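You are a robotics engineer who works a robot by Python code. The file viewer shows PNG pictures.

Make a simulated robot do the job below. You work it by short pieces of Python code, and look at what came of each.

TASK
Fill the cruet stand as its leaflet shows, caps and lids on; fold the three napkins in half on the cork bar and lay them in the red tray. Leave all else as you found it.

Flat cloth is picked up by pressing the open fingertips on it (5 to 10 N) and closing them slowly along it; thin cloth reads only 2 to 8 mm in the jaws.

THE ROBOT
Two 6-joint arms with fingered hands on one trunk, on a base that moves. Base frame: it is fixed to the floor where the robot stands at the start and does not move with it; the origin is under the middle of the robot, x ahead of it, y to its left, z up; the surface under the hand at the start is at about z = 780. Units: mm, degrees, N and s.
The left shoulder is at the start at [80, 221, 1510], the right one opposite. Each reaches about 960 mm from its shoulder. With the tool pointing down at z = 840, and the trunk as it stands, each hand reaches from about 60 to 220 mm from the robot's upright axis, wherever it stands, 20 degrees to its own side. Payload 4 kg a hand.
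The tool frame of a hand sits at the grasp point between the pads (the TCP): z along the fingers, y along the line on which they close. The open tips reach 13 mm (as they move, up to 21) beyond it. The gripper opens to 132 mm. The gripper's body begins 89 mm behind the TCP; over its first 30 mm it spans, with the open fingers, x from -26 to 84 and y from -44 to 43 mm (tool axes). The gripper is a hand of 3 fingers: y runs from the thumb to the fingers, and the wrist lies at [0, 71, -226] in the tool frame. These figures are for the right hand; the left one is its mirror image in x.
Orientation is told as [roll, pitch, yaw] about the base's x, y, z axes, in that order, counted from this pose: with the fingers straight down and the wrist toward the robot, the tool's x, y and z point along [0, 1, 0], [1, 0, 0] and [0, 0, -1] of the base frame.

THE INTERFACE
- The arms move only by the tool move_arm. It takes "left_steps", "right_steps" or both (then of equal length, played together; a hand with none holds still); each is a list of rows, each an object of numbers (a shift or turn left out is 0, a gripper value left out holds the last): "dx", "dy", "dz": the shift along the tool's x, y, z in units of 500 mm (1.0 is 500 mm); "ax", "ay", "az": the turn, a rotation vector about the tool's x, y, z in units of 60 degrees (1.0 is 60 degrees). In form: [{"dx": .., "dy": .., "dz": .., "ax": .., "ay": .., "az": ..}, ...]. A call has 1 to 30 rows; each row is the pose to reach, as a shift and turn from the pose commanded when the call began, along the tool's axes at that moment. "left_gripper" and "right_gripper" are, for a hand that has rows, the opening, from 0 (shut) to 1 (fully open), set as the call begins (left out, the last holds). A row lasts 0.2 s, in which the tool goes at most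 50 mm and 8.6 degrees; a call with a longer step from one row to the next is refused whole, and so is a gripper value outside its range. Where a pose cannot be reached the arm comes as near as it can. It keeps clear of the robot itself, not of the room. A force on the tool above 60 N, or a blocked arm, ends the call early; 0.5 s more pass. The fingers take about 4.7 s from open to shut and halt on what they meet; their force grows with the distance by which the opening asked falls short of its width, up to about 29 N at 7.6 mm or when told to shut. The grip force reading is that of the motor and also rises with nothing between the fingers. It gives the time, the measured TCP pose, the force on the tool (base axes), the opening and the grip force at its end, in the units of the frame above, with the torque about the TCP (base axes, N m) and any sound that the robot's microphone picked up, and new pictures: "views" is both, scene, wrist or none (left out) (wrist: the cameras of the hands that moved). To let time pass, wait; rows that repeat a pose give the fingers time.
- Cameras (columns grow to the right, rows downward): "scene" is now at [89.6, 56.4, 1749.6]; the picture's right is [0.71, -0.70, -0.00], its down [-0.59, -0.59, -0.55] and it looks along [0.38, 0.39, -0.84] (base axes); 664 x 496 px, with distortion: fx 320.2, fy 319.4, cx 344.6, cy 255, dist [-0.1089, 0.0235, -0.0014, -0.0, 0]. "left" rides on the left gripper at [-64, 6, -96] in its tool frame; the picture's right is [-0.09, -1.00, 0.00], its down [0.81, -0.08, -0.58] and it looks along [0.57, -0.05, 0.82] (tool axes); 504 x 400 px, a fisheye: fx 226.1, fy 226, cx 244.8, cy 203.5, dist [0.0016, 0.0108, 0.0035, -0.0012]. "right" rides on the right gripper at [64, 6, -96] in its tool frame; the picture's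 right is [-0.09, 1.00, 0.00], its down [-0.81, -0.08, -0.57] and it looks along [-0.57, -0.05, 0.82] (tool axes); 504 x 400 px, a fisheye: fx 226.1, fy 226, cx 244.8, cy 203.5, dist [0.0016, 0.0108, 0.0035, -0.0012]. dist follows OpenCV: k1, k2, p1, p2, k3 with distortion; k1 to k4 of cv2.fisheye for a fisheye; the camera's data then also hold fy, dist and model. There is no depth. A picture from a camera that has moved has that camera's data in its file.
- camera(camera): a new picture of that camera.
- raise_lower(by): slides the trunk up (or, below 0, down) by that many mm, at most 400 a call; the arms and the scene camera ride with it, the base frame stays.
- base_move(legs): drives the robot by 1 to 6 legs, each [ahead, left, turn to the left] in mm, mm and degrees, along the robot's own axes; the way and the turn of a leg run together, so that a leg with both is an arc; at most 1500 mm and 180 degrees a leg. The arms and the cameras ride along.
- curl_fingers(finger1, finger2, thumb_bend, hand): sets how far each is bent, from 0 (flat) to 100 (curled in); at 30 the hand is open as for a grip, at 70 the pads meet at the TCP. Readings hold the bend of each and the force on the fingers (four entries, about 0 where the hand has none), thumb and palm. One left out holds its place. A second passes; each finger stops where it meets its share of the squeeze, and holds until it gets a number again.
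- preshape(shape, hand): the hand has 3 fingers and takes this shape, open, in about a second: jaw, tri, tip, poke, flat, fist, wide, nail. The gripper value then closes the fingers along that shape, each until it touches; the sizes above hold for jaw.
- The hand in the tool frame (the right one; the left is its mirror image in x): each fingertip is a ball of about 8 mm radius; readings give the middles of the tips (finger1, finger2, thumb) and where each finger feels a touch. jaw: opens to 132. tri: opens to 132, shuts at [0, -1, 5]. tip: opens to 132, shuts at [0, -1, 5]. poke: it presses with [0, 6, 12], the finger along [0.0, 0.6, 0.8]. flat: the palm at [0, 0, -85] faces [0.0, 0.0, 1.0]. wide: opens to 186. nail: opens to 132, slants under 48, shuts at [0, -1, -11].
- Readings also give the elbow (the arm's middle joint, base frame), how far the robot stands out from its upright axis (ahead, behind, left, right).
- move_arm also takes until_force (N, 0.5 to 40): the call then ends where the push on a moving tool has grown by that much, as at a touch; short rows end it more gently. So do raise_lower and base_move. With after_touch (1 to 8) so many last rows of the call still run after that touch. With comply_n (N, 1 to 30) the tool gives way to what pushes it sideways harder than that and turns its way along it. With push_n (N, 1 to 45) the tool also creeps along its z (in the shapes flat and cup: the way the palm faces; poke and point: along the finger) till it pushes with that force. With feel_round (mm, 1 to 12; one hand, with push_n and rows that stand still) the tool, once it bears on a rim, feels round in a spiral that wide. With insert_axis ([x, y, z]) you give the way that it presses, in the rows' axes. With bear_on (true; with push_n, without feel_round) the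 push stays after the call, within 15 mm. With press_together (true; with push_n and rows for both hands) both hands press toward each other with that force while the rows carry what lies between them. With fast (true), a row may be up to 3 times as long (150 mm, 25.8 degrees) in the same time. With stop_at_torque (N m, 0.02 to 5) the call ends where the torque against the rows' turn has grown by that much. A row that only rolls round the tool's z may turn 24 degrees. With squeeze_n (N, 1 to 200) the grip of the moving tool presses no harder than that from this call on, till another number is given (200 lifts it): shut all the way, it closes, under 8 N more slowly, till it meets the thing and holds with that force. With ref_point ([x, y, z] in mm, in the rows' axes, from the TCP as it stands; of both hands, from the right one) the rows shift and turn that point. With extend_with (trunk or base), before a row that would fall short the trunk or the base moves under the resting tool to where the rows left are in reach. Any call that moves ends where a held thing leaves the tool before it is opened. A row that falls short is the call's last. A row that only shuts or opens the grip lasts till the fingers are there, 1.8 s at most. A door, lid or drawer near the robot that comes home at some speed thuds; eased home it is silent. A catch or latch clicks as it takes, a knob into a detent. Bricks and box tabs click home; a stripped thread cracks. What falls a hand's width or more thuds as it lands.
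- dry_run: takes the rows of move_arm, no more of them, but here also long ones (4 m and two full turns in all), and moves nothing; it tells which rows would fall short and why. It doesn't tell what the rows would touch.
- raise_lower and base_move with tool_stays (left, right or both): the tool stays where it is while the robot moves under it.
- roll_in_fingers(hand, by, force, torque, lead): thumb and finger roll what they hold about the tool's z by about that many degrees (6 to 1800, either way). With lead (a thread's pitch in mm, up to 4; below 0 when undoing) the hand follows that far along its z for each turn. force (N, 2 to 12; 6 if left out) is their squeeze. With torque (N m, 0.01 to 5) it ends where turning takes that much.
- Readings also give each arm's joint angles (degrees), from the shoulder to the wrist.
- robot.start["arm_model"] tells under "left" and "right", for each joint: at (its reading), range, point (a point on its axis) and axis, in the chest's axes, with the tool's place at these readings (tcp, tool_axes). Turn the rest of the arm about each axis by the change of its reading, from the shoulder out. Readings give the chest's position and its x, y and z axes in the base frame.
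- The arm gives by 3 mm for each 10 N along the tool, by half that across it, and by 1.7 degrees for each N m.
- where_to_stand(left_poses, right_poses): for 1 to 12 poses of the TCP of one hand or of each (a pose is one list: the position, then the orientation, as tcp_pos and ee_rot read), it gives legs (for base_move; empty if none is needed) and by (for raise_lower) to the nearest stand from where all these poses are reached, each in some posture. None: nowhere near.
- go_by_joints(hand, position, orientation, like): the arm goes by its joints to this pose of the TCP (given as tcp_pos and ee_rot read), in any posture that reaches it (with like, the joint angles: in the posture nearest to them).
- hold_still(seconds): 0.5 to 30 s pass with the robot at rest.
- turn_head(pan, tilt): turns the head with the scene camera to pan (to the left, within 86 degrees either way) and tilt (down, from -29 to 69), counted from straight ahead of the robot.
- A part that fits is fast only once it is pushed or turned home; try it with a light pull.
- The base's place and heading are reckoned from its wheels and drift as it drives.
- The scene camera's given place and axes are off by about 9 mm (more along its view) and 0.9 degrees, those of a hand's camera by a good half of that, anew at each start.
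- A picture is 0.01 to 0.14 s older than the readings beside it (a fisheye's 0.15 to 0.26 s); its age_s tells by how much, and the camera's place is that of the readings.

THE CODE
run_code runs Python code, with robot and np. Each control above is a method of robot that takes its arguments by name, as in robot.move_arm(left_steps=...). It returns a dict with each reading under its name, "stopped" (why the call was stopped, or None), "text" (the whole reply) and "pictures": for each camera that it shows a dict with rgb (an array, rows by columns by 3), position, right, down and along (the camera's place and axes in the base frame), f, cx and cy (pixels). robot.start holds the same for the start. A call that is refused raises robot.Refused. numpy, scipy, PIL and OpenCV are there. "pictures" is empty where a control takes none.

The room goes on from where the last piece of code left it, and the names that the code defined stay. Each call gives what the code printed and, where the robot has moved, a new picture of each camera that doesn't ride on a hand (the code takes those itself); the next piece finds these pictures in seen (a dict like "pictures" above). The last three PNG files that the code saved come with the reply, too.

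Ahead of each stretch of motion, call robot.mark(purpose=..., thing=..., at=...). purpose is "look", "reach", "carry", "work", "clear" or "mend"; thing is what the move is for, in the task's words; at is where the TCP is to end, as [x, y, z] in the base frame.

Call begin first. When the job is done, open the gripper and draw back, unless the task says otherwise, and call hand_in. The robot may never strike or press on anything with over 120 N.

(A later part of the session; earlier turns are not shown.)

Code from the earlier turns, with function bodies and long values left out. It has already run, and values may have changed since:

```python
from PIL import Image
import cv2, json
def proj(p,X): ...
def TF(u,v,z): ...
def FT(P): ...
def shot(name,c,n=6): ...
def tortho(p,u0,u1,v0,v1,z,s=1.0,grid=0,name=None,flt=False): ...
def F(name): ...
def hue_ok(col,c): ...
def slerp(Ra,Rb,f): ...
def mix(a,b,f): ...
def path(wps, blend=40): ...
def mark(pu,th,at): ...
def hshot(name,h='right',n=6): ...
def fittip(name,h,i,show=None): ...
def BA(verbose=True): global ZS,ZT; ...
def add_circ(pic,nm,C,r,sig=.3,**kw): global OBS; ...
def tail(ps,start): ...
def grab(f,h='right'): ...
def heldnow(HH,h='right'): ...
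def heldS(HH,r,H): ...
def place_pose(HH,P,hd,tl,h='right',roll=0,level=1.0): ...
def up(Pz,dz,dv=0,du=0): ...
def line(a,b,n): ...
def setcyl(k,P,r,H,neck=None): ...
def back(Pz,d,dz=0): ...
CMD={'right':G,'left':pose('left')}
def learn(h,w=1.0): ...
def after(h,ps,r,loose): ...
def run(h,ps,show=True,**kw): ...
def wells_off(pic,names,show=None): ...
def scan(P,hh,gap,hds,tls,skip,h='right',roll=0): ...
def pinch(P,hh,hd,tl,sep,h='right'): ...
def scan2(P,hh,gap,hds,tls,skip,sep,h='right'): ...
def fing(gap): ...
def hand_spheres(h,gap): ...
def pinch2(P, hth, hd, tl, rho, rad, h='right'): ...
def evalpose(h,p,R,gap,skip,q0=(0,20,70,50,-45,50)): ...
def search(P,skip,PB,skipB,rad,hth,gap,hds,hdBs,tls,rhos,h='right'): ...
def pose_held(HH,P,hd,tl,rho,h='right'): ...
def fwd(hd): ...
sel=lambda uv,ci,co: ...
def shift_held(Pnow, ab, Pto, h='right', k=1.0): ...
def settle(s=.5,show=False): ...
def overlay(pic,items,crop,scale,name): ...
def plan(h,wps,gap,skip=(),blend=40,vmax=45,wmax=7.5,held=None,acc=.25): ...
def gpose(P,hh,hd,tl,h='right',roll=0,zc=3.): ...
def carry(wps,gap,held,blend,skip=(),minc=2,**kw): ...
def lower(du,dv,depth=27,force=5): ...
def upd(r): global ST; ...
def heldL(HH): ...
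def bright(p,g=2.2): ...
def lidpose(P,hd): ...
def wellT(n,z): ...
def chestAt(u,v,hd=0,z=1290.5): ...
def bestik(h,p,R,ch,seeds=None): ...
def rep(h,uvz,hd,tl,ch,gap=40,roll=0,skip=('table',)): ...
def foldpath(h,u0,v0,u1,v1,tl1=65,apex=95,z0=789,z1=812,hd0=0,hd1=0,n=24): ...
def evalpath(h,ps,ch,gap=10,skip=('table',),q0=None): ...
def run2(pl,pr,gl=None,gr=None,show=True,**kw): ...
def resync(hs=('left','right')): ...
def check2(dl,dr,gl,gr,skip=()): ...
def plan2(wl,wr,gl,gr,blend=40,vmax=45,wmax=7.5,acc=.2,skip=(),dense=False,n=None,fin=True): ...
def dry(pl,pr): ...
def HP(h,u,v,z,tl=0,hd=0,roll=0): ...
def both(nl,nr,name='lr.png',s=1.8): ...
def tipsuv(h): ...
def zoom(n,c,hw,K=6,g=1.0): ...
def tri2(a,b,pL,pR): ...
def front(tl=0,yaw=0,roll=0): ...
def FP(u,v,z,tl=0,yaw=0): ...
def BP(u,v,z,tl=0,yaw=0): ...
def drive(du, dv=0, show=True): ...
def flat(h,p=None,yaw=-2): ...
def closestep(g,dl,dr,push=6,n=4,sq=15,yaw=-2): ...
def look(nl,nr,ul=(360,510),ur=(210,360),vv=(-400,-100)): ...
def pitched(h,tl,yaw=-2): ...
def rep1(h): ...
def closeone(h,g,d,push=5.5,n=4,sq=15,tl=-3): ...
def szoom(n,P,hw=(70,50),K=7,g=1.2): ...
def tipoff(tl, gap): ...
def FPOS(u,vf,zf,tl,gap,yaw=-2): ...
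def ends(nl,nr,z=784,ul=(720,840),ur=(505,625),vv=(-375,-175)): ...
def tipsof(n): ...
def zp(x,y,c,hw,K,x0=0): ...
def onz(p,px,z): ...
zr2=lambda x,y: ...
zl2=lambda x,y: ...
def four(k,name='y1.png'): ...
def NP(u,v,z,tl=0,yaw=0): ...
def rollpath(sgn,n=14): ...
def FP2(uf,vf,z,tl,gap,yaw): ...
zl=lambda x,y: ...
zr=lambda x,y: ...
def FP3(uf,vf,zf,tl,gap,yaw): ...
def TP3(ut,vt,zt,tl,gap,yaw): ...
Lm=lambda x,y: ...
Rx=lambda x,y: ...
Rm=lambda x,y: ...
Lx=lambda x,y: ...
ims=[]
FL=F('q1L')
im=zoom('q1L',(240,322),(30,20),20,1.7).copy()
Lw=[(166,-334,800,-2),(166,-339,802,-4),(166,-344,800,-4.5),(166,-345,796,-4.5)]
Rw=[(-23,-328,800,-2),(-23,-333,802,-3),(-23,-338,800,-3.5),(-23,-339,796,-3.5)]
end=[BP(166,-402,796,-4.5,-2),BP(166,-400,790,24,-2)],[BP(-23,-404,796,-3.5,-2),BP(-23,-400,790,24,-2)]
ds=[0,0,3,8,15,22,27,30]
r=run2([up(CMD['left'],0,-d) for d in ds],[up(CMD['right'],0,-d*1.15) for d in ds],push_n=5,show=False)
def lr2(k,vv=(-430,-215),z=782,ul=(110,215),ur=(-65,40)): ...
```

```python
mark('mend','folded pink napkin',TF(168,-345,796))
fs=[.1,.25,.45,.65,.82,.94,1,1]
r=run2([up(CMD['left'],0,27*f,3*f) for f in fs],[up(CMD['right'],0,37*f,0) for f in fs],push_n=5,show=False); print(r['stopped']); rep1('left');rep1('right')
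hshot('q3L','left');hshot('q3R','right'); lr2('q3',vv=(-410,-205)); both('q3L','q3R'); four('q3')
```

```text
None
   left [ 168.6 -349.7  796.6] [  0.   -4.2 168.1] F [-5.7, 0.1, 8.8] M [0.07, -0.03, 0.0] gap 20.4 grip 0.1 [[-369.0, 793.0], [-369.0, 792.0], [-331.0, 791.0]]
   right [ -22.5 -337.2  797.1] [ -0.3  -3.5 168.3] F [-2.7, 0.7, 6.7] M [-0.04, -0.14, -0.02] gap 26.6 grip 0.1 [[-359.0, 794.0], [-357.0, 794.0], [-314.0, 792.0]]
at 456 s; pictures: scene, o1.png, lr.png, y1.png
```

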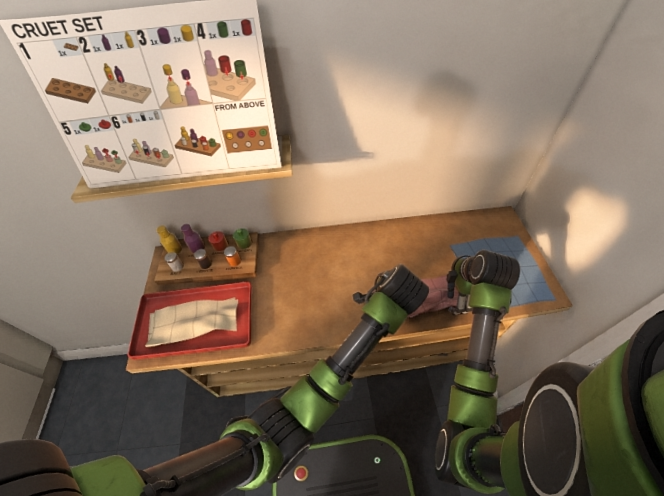

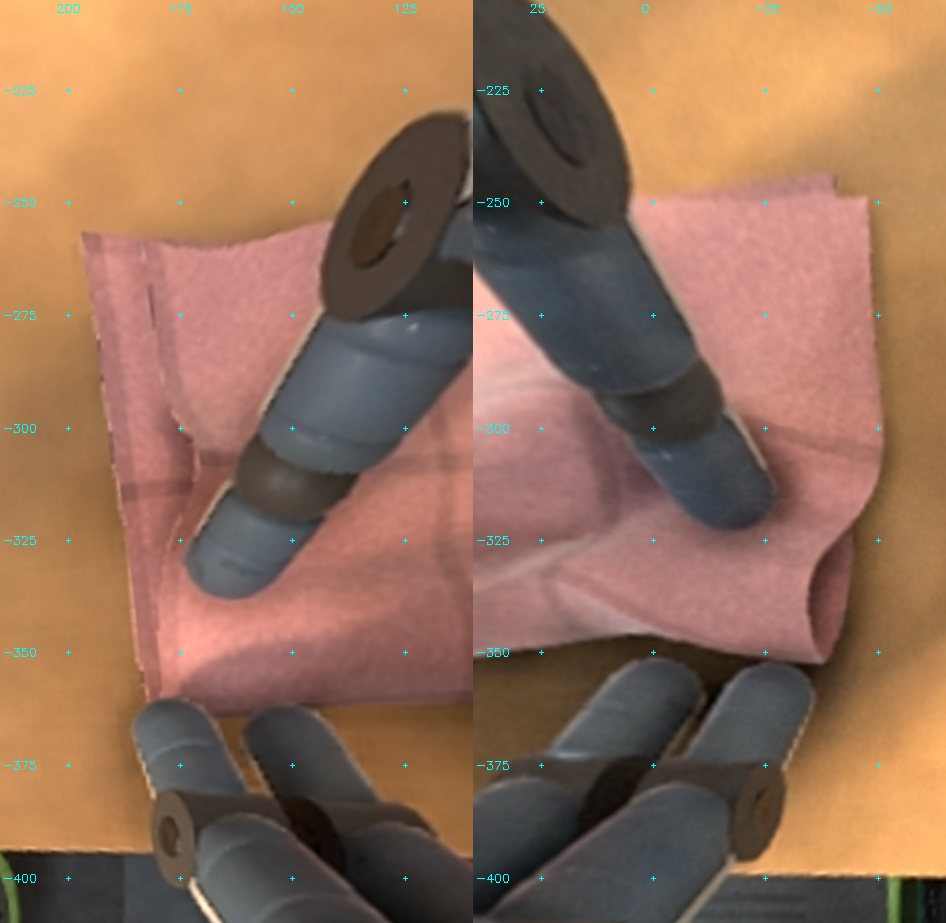

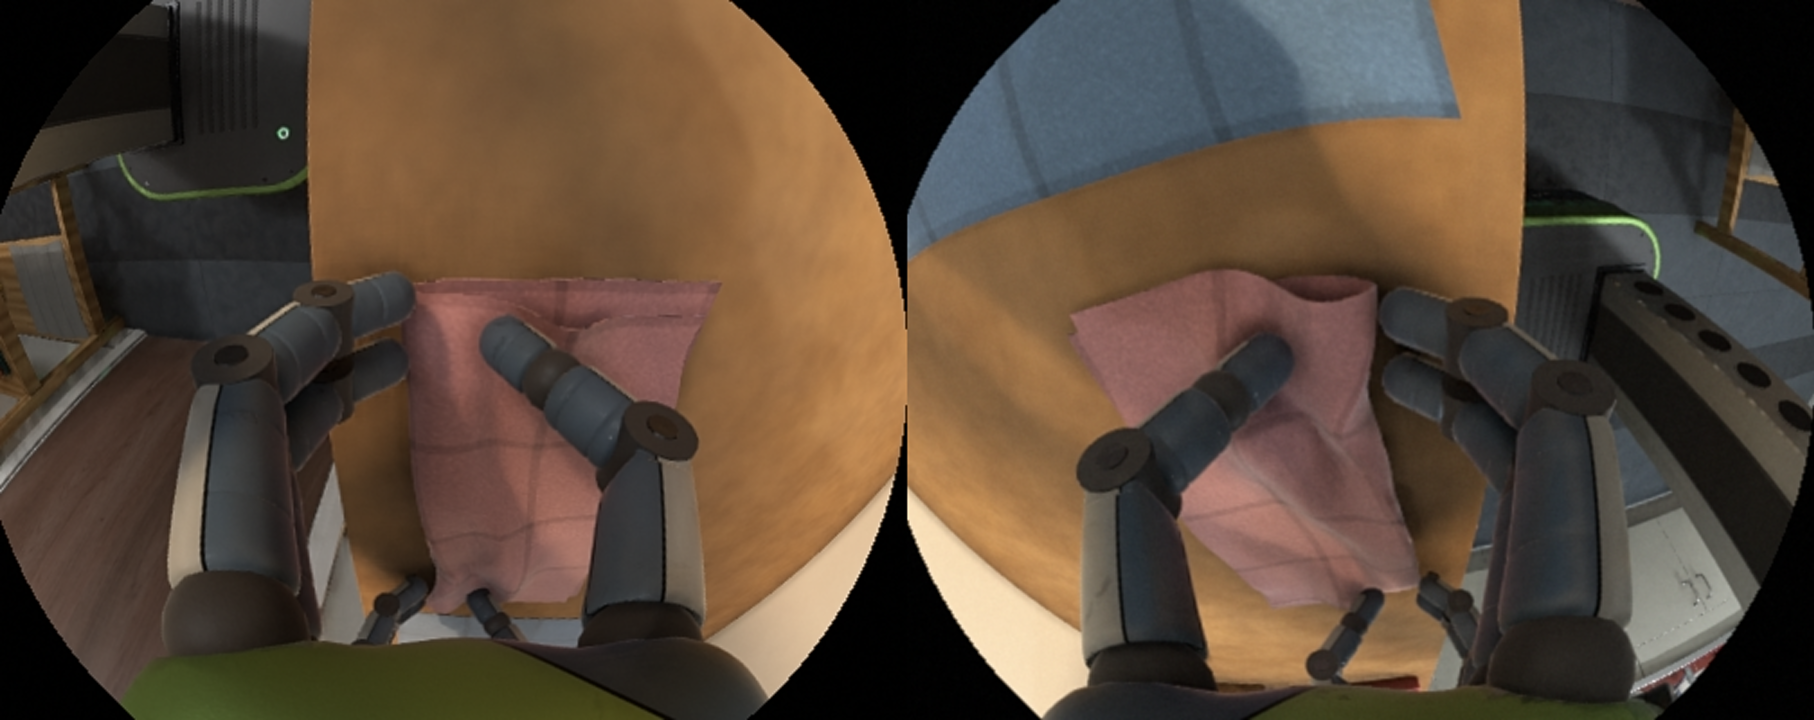

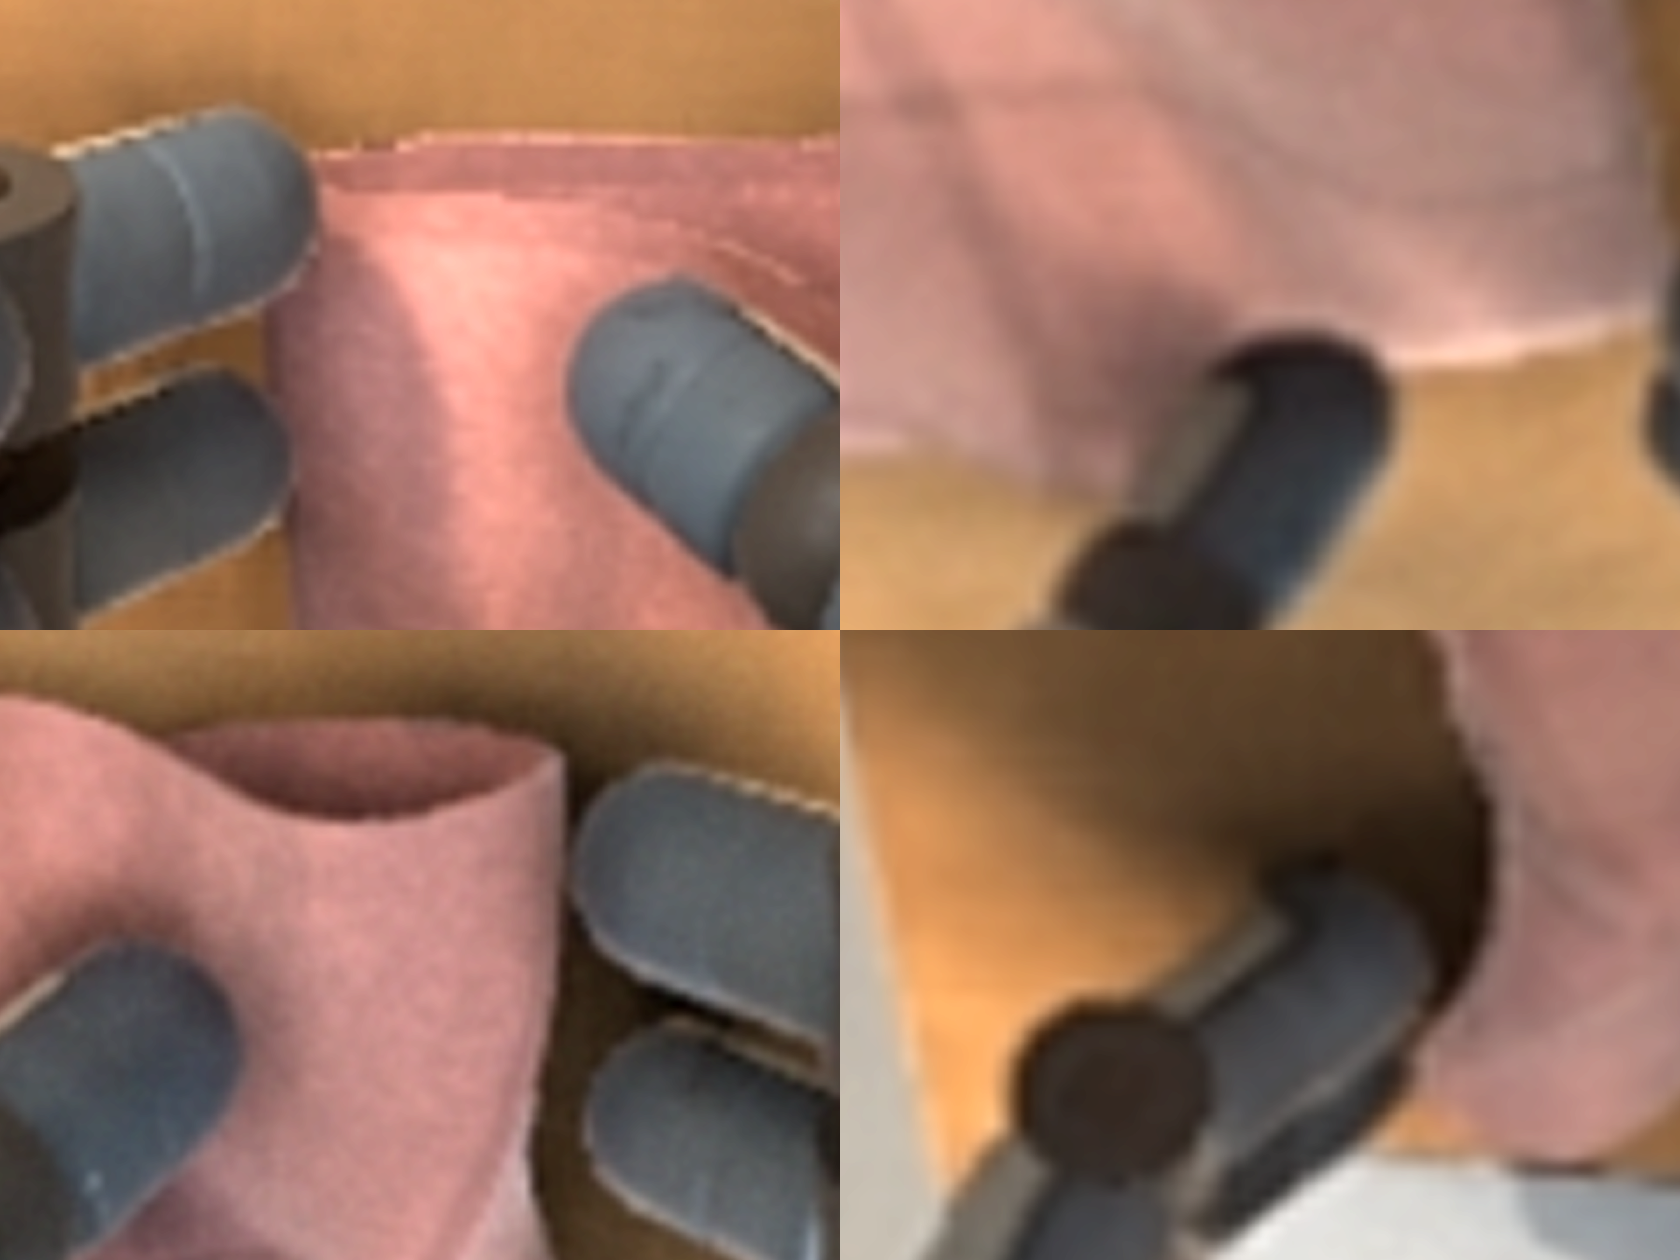

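```python
FL,FR=F('q3L'),F('q3R')
print('right lip',tri2(Lx(1415,1075),Rm(560,750),FL,FR),tri2(Lx(1480,940),Rm(528,1120),FL,FR))
fs=[.25,.55,.85,1,1]
r=run2([up(CMD['left'],0,8*f,0) for f in fs],[up(CMD['right'],0,5*f,0) for f in fs],gl=30,push_n=5,show=False); print(r['stopped']); rep1('left');rep1('right')
hshot('q4L','left');hshot('q4R','right'); lr2('q4',vv=(-410,-205)); four('q4')
```

```text
right lip (array([ -41.5, -349.9,  789.5]), 1.6) (array([  -8.9, -345. ,  789.8]), 0.9)
None
   left [ 168.6 -339.7  797.7] [  0.   -4.1 168.2] F [-1.3, 0.3, 5.4] M [0.11, -0.09, 0.03] gap 31.9 grip 0.2 [[-362.0, 794.0], [-364.0, 794.0], [-312.0, 790.0]]
   right [ -22.6 -331.6  797.1] [ -0.3  -3.6 168.3] F [-2.5, 0.1, 5.7] M [-0.05, -0.16, 0.0] gap 26.9 grip 0.0 [[-354.0, 794.0], [-352.0, 794.0], [-309.0, 792.0]]
at 458 s; pictures: scene, o1.png, y1.png
```

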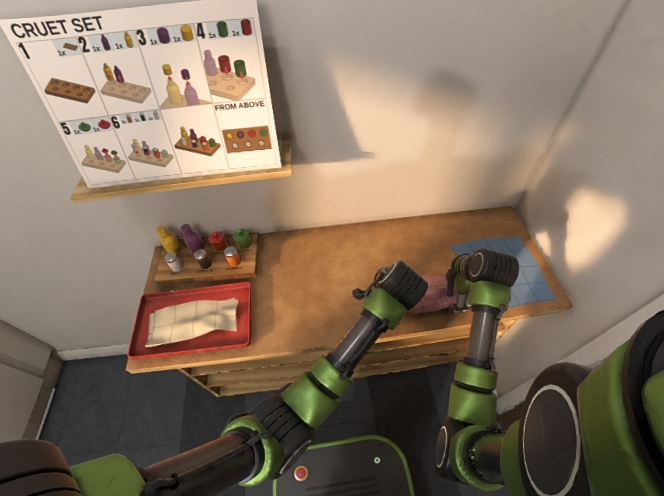

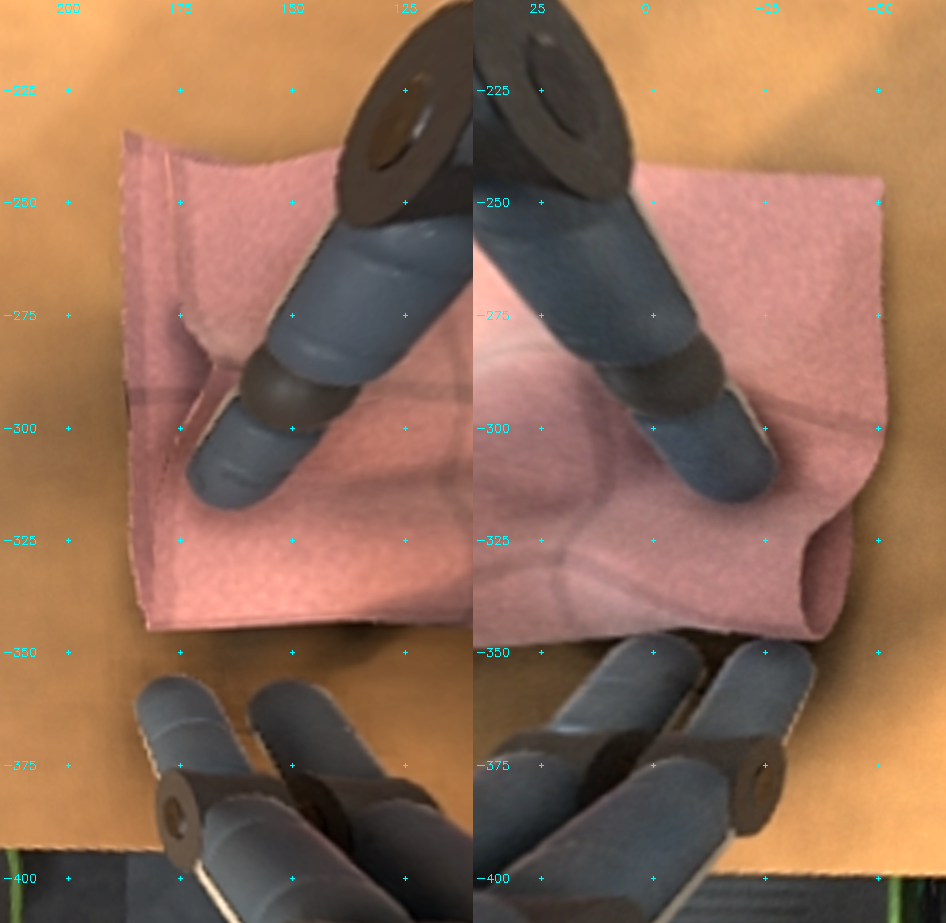

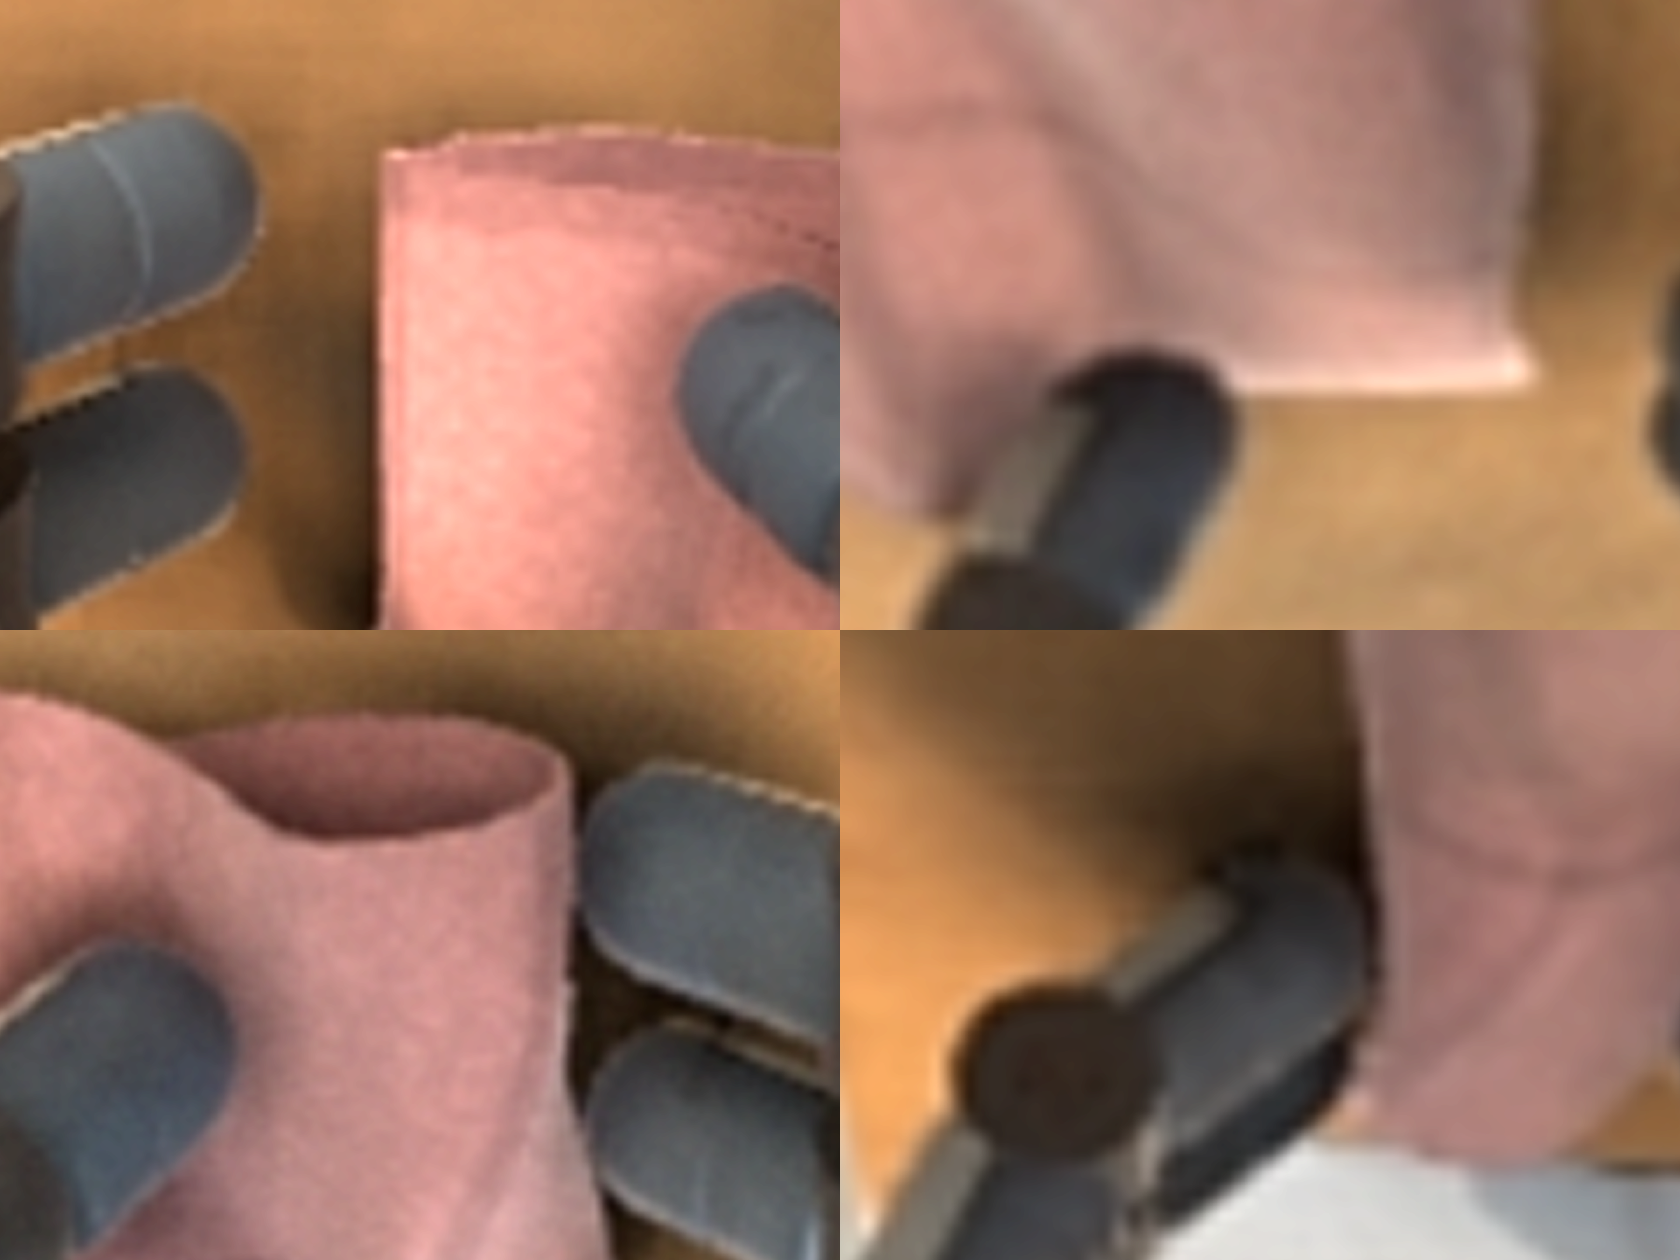

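```python
mark('reach','folded pink napkin',TF(-23,-326,797))
resync(('right',))
ps=[TP3(-22.6,-309,791,t,g,-2) for t,g in((-1.5,26),(0,22),(0,18),(0,14),(0,13))]
r=run('right',ps,grip=13,squeeze_n=7,show=False); print(r['stopped']); rep1('right')
ps=[FP3(-22.6,v,791.3,t,g,-2) for v,t,g in((-338,6,12),(-337,12,9),(-335,14,6),(-333,14,3),(-332,14,0),(-332,14,0))]
r=run('right',ps,grip=0,squeeze_n=7,show=False); print(r['stopped']); rep1('right')
hshot('q5L','left');hshot('q5R','right'); four('q5')
```

```text
None
   right [ -22.2 -323.2  793.8] [ 0.000e+00 -1.000e-01  1.683e+02] F [-1.5, 0.2, 2.0] M [0.06, -0.01, 0.02] gap 13.6 grip 6.1 [[-335.0, 790.0], [-334.0, 789.0], [-313.0, 792.0]]
None
   right [ -23.  -324.5  796.2] [  0.2  13.7 168.4] F [-0.4, -0.8, -0.1] M [0.08, -0.1, 0.04] gap 8.8 grip 7.1 [[-333.0, 790.0], [-332.0, 790.0], [-316.0, 796.0]]
at 461 s; pictures: scene, y1.png
```

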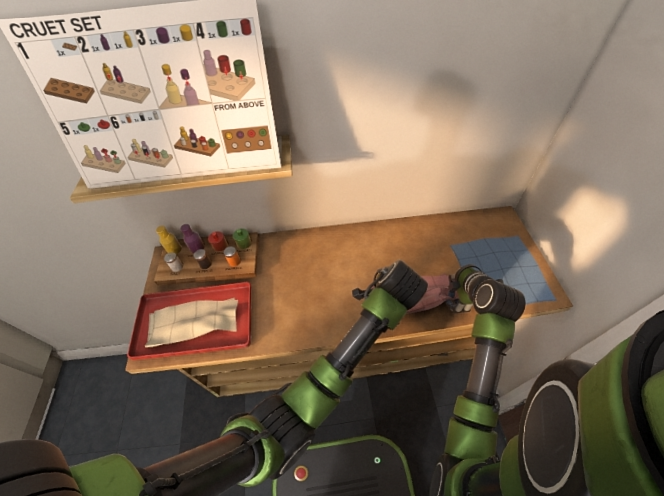

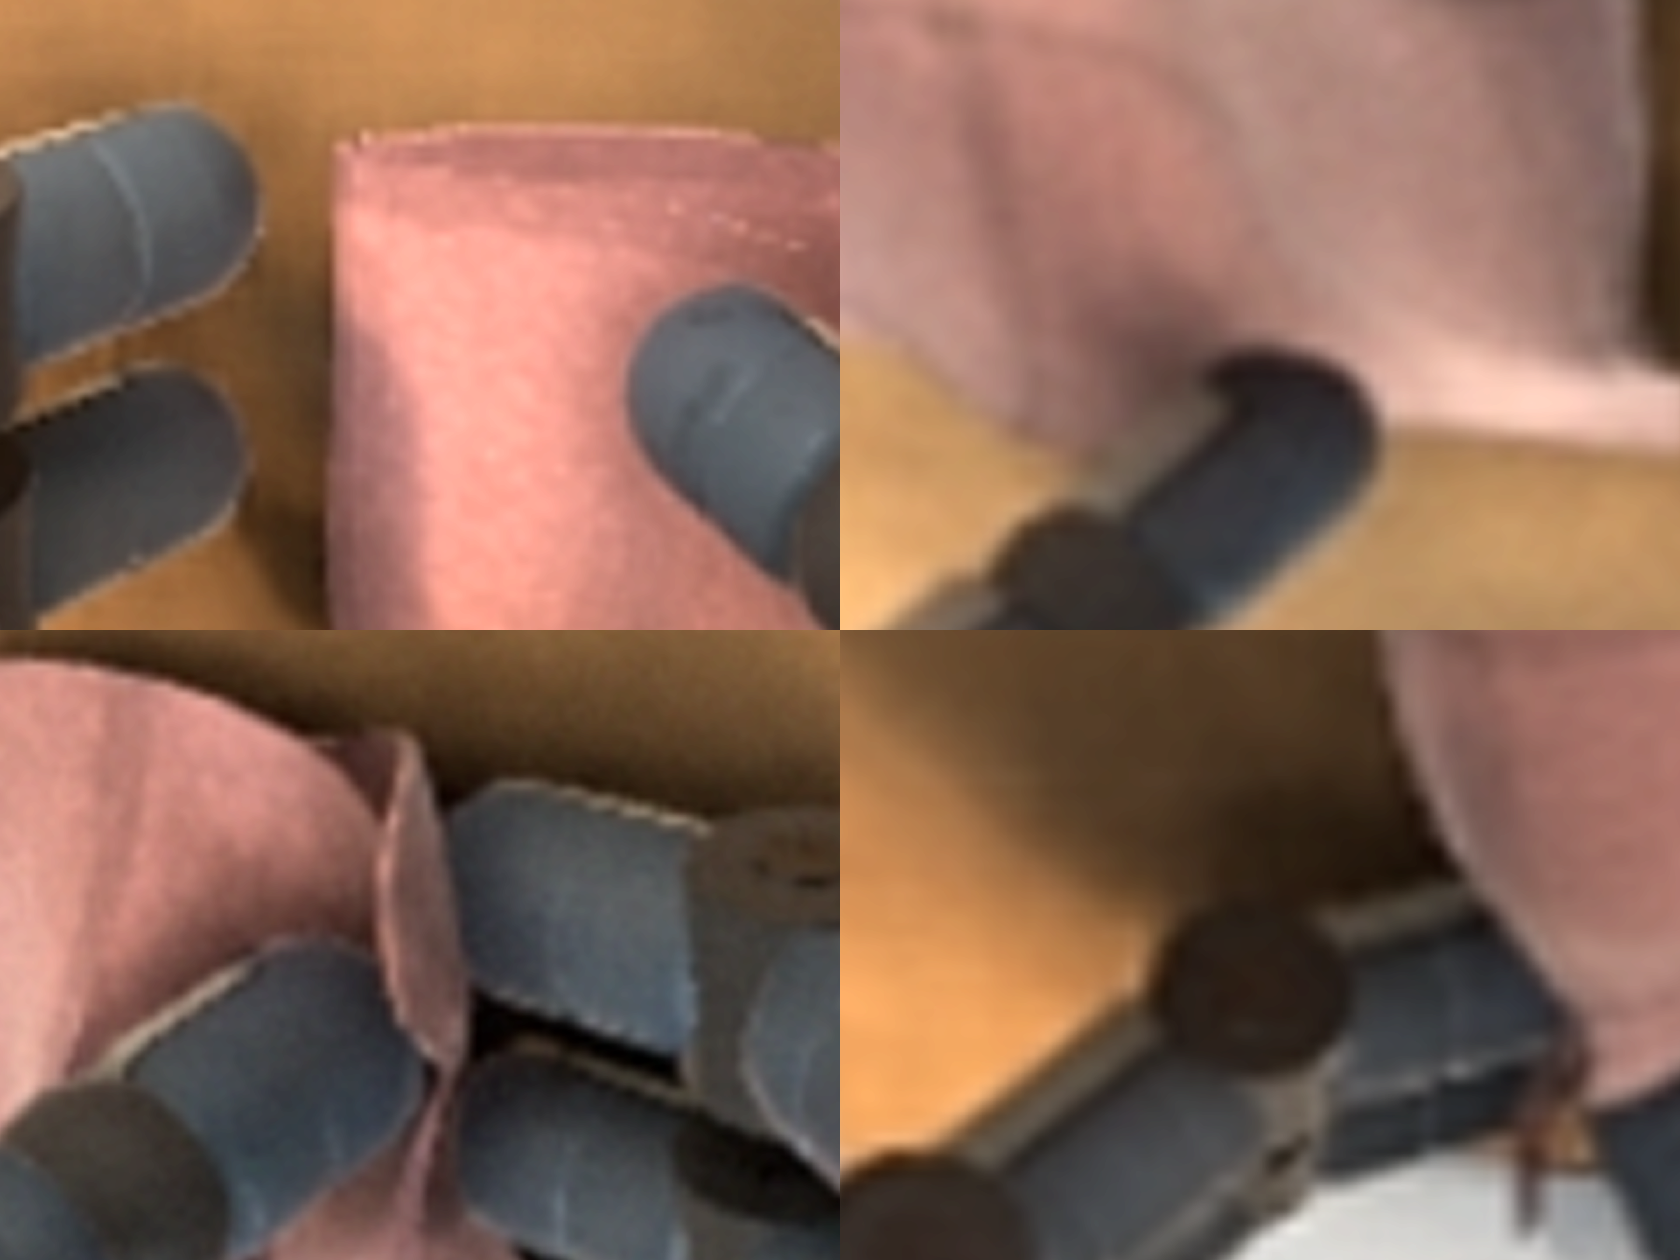

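```python
mark('work','folded pink napkin',TF(-16,-300,850))
ps=[BP(u,v,z,t,-2) for u,v,z,t in((-23,-324,801,13),(-22,-321,810,11),(-21,-315,822,8),(-19,-309,834,5),(-17,-304,844,2),(-16,-301,850,0),(-16,-300,851,0))]
r=run('right',ps,grip=0,show=False); print(r['stopped']); rep1('left');rep1('right')
hshot('q6L','left');hshot('q6R','right'); both('q6L','q6R')
a=zoom('q6L',(235,215),(55,75),6.5,1.7); b=zoom('q6R',(258,275),(45,53.6),9.1,1.6)
Image.fromarray(np.hstack([a[:970],b[:970]])).save('y3.png')
```

```text
None
   left [ 168.3 -338.6  797. ] [  0.   -4.1 168.2] F [1.5, -1.0, 2.6] M [0.18, -0.07, 0.03] gap 30.0 grip 0.0 [[-361.0, 793.0], [-363.0, 793.0], [-315.0, 792.0]]
   right [ -15.5 -299.   849. ] [  0.2   0.  168.4] F [0.2, 0.0, 0.0] M [0.02, 0.02, -0.03] gap 8.5 grip 7.7 [[-308.0, 845.0], [-307.0, 845.0], [-291.0, 847.0]]
at 463 s; pictures: scene, lr.png, y3.png
```

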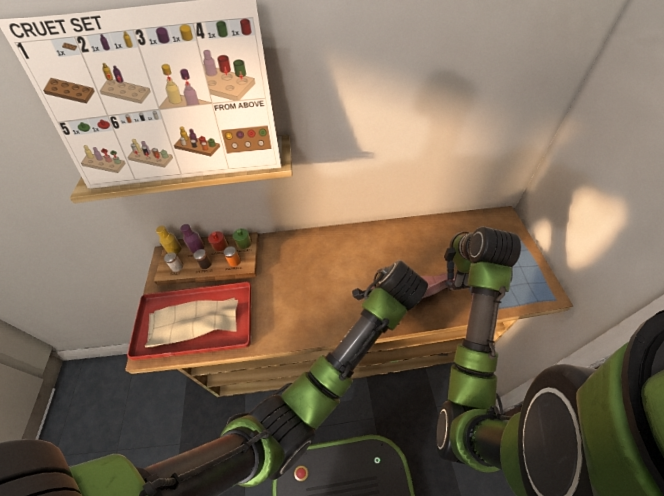

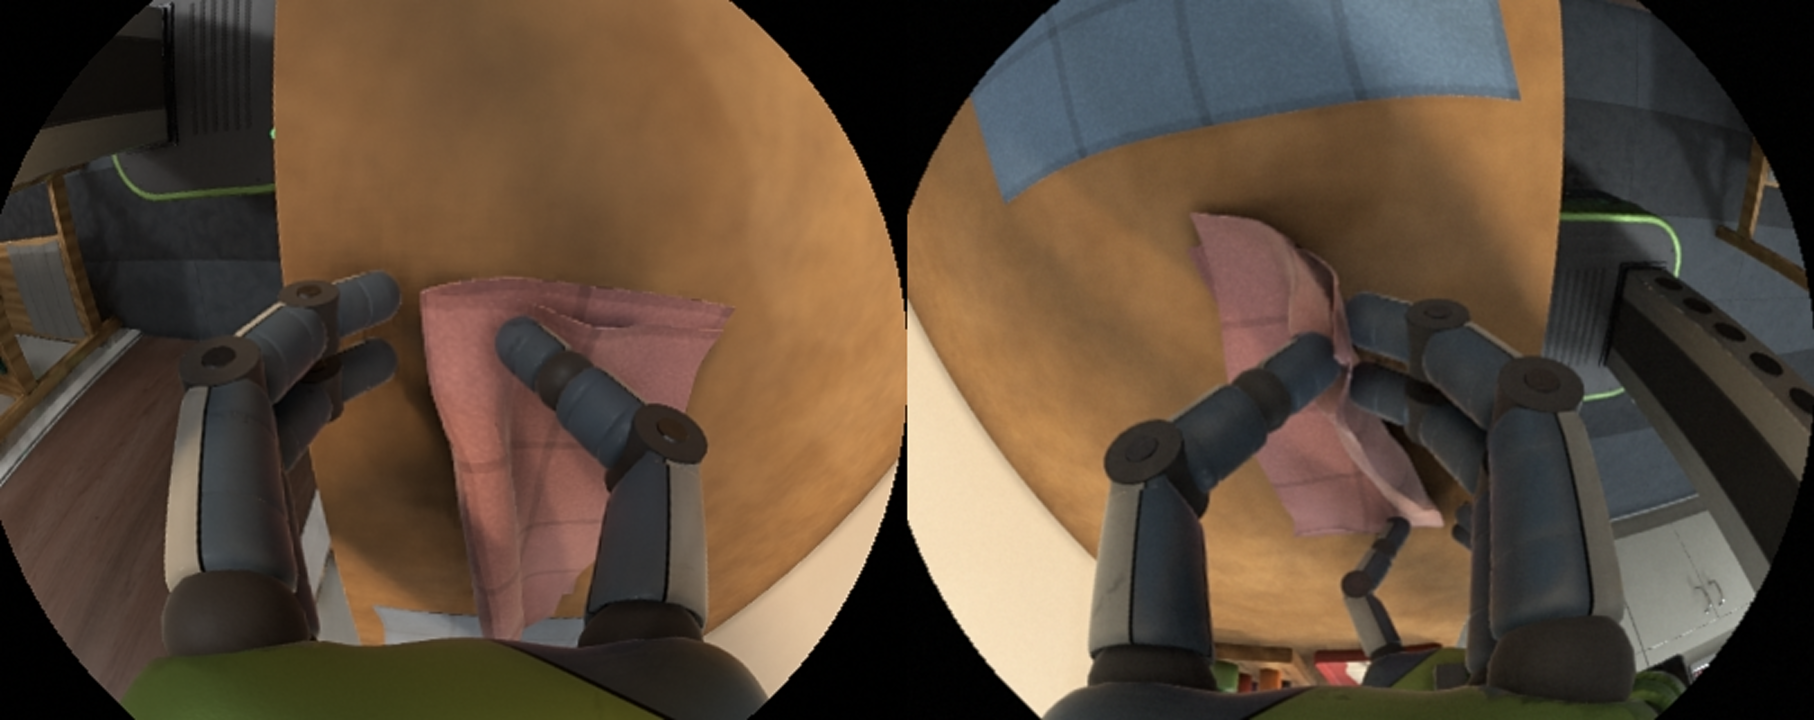

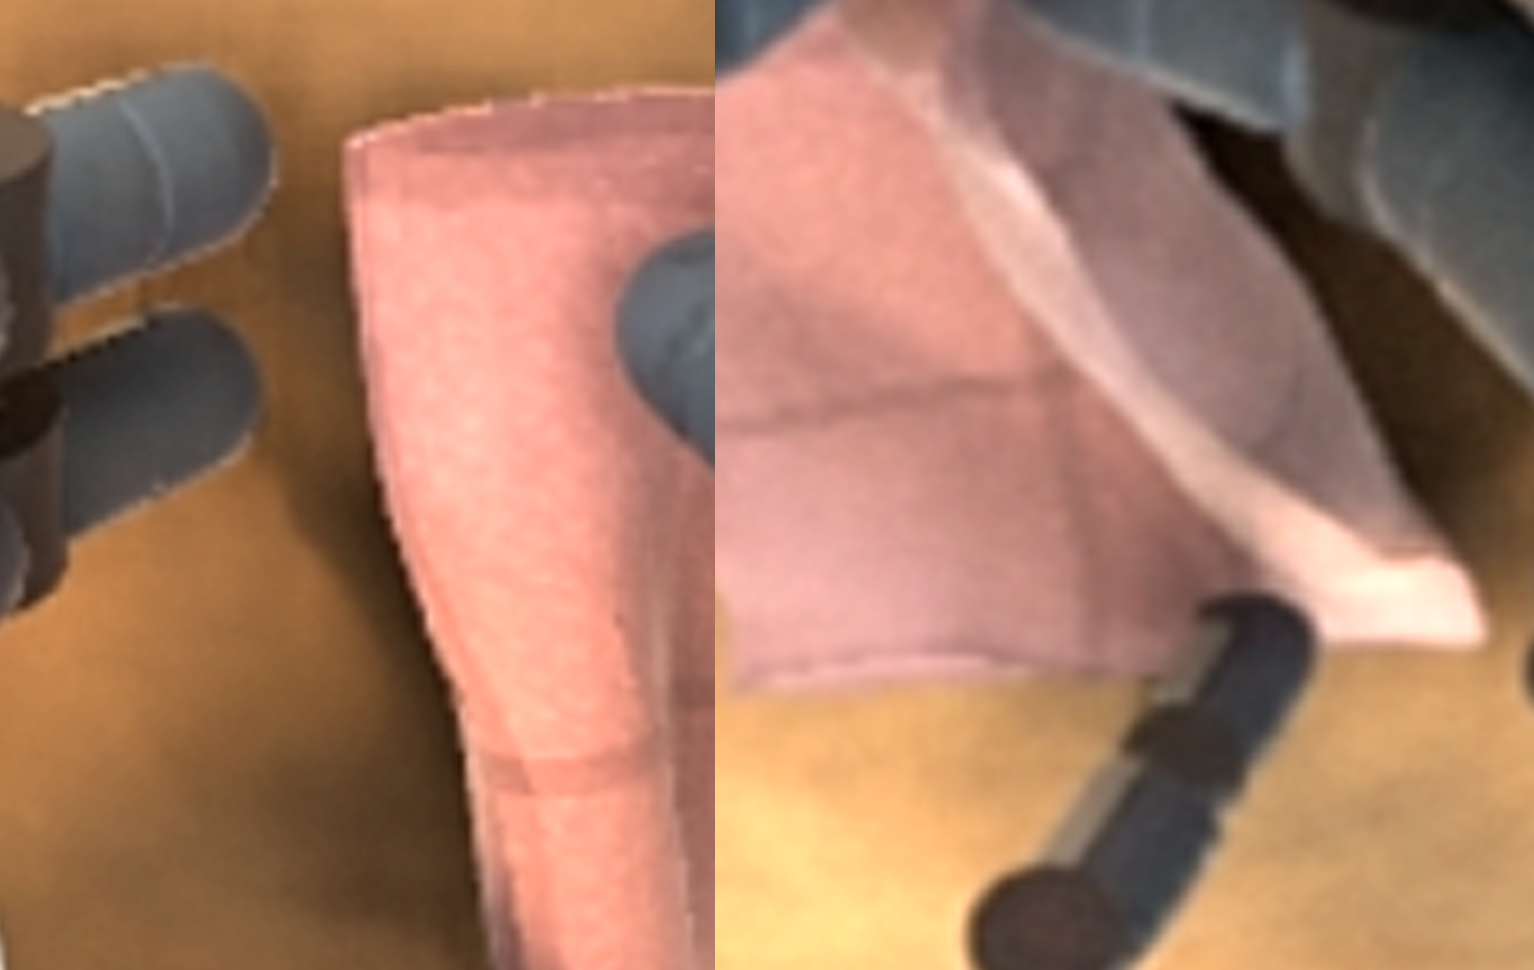

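```python
FL,FR=F('q6L'),F('q6R')
zl=lambda x,y: zp(x,y,(235,215),(55,75),6.5); zr=lambda x,y: zp(x,y,(258,275),(45,53.6),9.1,715)
print('end',tri2(zl(348,145),zr(1485,635),FL,FR))
# crease polyline in the right picture, matched along rays of the left one
cr=np.array([(1485,635),(1465,575),(1430,560),(1370,555),(1300,505),(1240,460),(1160,380),(1070,250)],float)
t=np.linspace(0,len(cr)-1,200); C=np.c_[np.interp(t,range(len(cr)),cr[:,0]),np.interp(t,range(len(cr)),cr[:,1])]
for a in((360,300),(385,450),(430,600),(490,770),(520,950)):
    res=[tri2(zl(*a),zr(*c),FL,FR) for c in C]; i=int(np.argmin([x[1] for x in res])); print(a,res[i],C[i].round())
print('c60',tri2(zl(490,772),zr(1240,455),FL,FR))
```

```text
end (array([ 180.2, -348.3,  785.8]), 1.3)
(360, 300) (array([ 164.5, -345.4,  784.8]), 0.0) [1461.  573.]
(385, 450) (array([ 152.6, -342. ,  791.2]), 0.0) [1446.  567.]
(430, 600) (array([ 140.4, -336.6,  797.5]), 0.0) [1415.  559.]
(490, 770) (array([ 126.2, -329.4,  805.5]), 0.0) [1368.  554.]
(520, 950) (array([ 108.1, -324.3,  813.9]), 0.1) [1334.  529.]
c60 (array([ 115.4, -321.9,  796.2]), 6.7)
at 463 s; pictures: none, as the robot has not moved
```

```python
mark('reach','folded pink napkin',TF(165,-329,795))
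resync(('left',))
Lw=[(-3,30,1),(-1.5,29,5),(0,27,9),(0.5,23,11),(0.5,19,11),(0.5,16,10),(0.5,15,10)]
Rw=[(-14,-299,855),(-11,-298,862),(-8,-296,868),(-7,-295,871),(-7,-295,871),(-7,-295,871),(-7,-295,871)]
pl=[TP3(168,-315,791.3,*w) for w in Lw]; pr=[BP(*w,0,-2) for w in Rw]
check2(pl,pr,25,4,('table',))
r=run2(pl[:3],pr[:3],show=False)
r=run2(pl[3:],pr[3:],gl=15,squeeze_n=7,show=False); print(r['stopped']); rep1('left');rep1('right'); print(tipsuv('left'))
hshot('q7L','left');hshot('q7R','right')
a=zoom('q7L',(240,205),(55,65),7,1.7); b=zoom('q7R',(258,270),(45,50),9.1,1.6)
Image.fromarray(np.hstack([a[:905],b[:905]])).save('y3.png')
```

```text
left 6 rows; ik err 0.0 clear [('trN', 225), ('trR', 225), ('shelf', 269), ('wall', 274)] q end [-53.0, 22.0, 85.0, -35.0, -86.0, -121.0] min|j6| 84.0 margin 28 max dq 2.5
right 6 rows; ik err 0.0 clear [('wall', 241), ('side', 271), ('shelf', 365), ('leaf', 391)] q end [20.0, 6.0, 121.0, 11.0, -89.0, 166.0] min|j6| 86.0 margin 6 max dq 0.5
 arm gap 37.6
None
   left [ 165.9 -330.3  793.8] [-1.000e-01  5.000e-01 -1.799e+02] F [0.9, -0.5, -0.5] M [0.09, 0.14, 0.03] gap 12.5 grip 2.0 [[-344.0, 790.0], [-341.0, 789.0], [-319.0, 792.0]]
   right [  -7.2 -294.9  870.1] [2.000e-01 1.000e-01 1.684e+02] F [0.2, -0.8, 0.0] M [0.09, 0.0, -0.01] gap 8.5 grip 6.7 [[-304.0, 866.0], [-303.0, 866.0], [-287.0, 868.0]]
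[[ 175.6 -344.1  789.9]
 [ 151.8 -340.6  789.3]
 [ 167.5 -319.3  791.6]]
at 465 s; pictures: scene, y3.png
```

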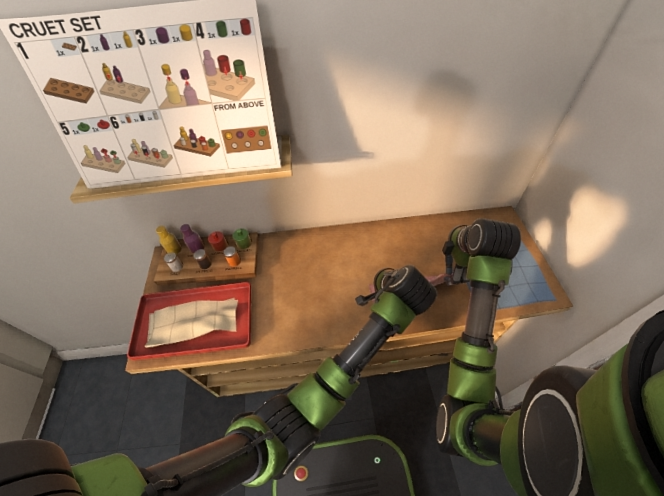

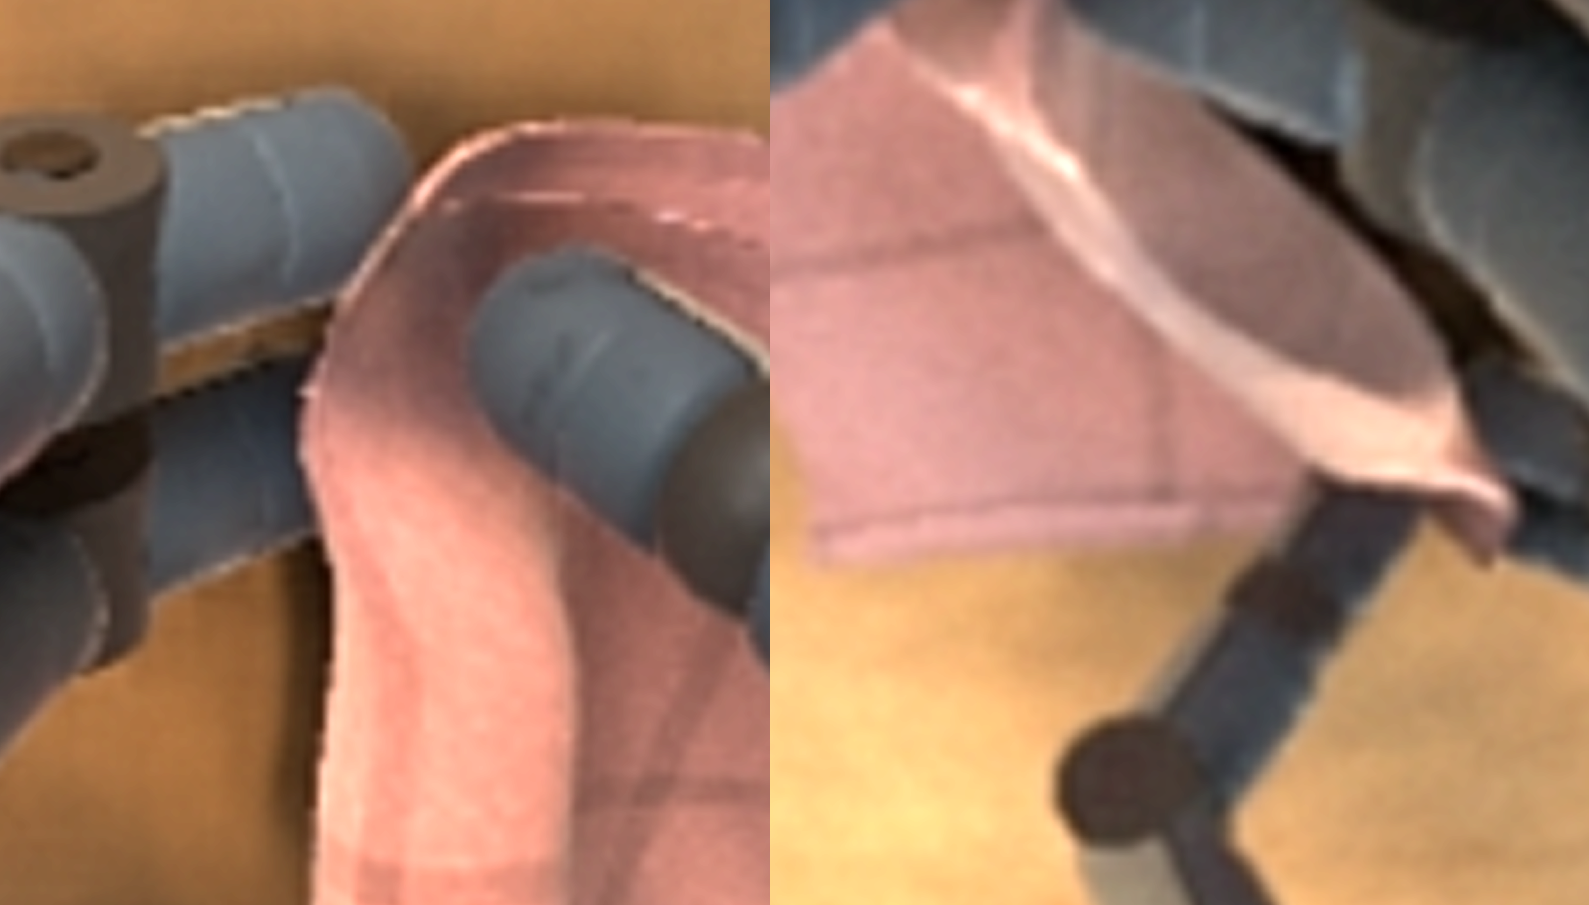

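```python
mark('reach','folded pink napkin',TF(164,-333,797))
ps=[FP3(164,v,z,t,g,y) for v,z,t,g,y in((-342,790.5,4,11,9),(-341,791,8,7,7),(-340,791.3,11,3,5),(-339,791.5,12,0,4),(-339,791.5,12,0,4))]
r=run('left',ps,grip=0,squeeze_n=7,show=False); print(r['stopped']); rep1('left')
hshot('q8L','left')
mark('carry','folded pink napkin',TF(170,-250,950))
pl,pr=plan2([BP(166,-322,822,12,2),BP(170,-285,885,16,-2),BP(170,-252,950,22,-2)],[BP(-12,-294,880,3,-2),BP(-21,-275,912,13,-2),BP(-21,-252,950,22,-2)],0,6,blend=25,vmax=22,acc=.3)
print([round(float(np.linalg.norm(a[0]-b[0]))) for a,b in zip(pl,pr)])
Image.fromarray(zoom('q8L',(250,190),(55,55),7,1.7)).save('y3.png')
```

```text
None
   left [ 165.2 -332.6  796.5] [ -0.3  11.7 174.1] F [1.3, -0.9, -0.5] M [0.18, 0.13, 0.06] gap 7.1 grip 7.5 [[-341.0, 791.0], [-340.0, 791.0], [-323.0, 797.0]]
left 21 rows; ik err 0.0 clear [('table', 5), ('shelf', 178), ('leaf', 205), ('wall', 218)] q end [-51.0, 26.0, 99.0, -43.0, -78.0, -141.0] min|j6| 78.0 margin 31 max dq 1.6
right 21 rows; ik err 0.0 clear [('table', 79), ('wall', 217), ('side', 265), ('shelf', 365)] q end [24.0, 5.0, 129.0, 20.0, -75.0, 164.0] min|j6| 75.0 margin 6 max dq 0.8
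 arm gap 26.5
 rows 12
[190, 191, 192, 192, 193, 193, 192, 191, 191, 191, 191, 191]
at 467 s; pictures: scene, y3.png
```

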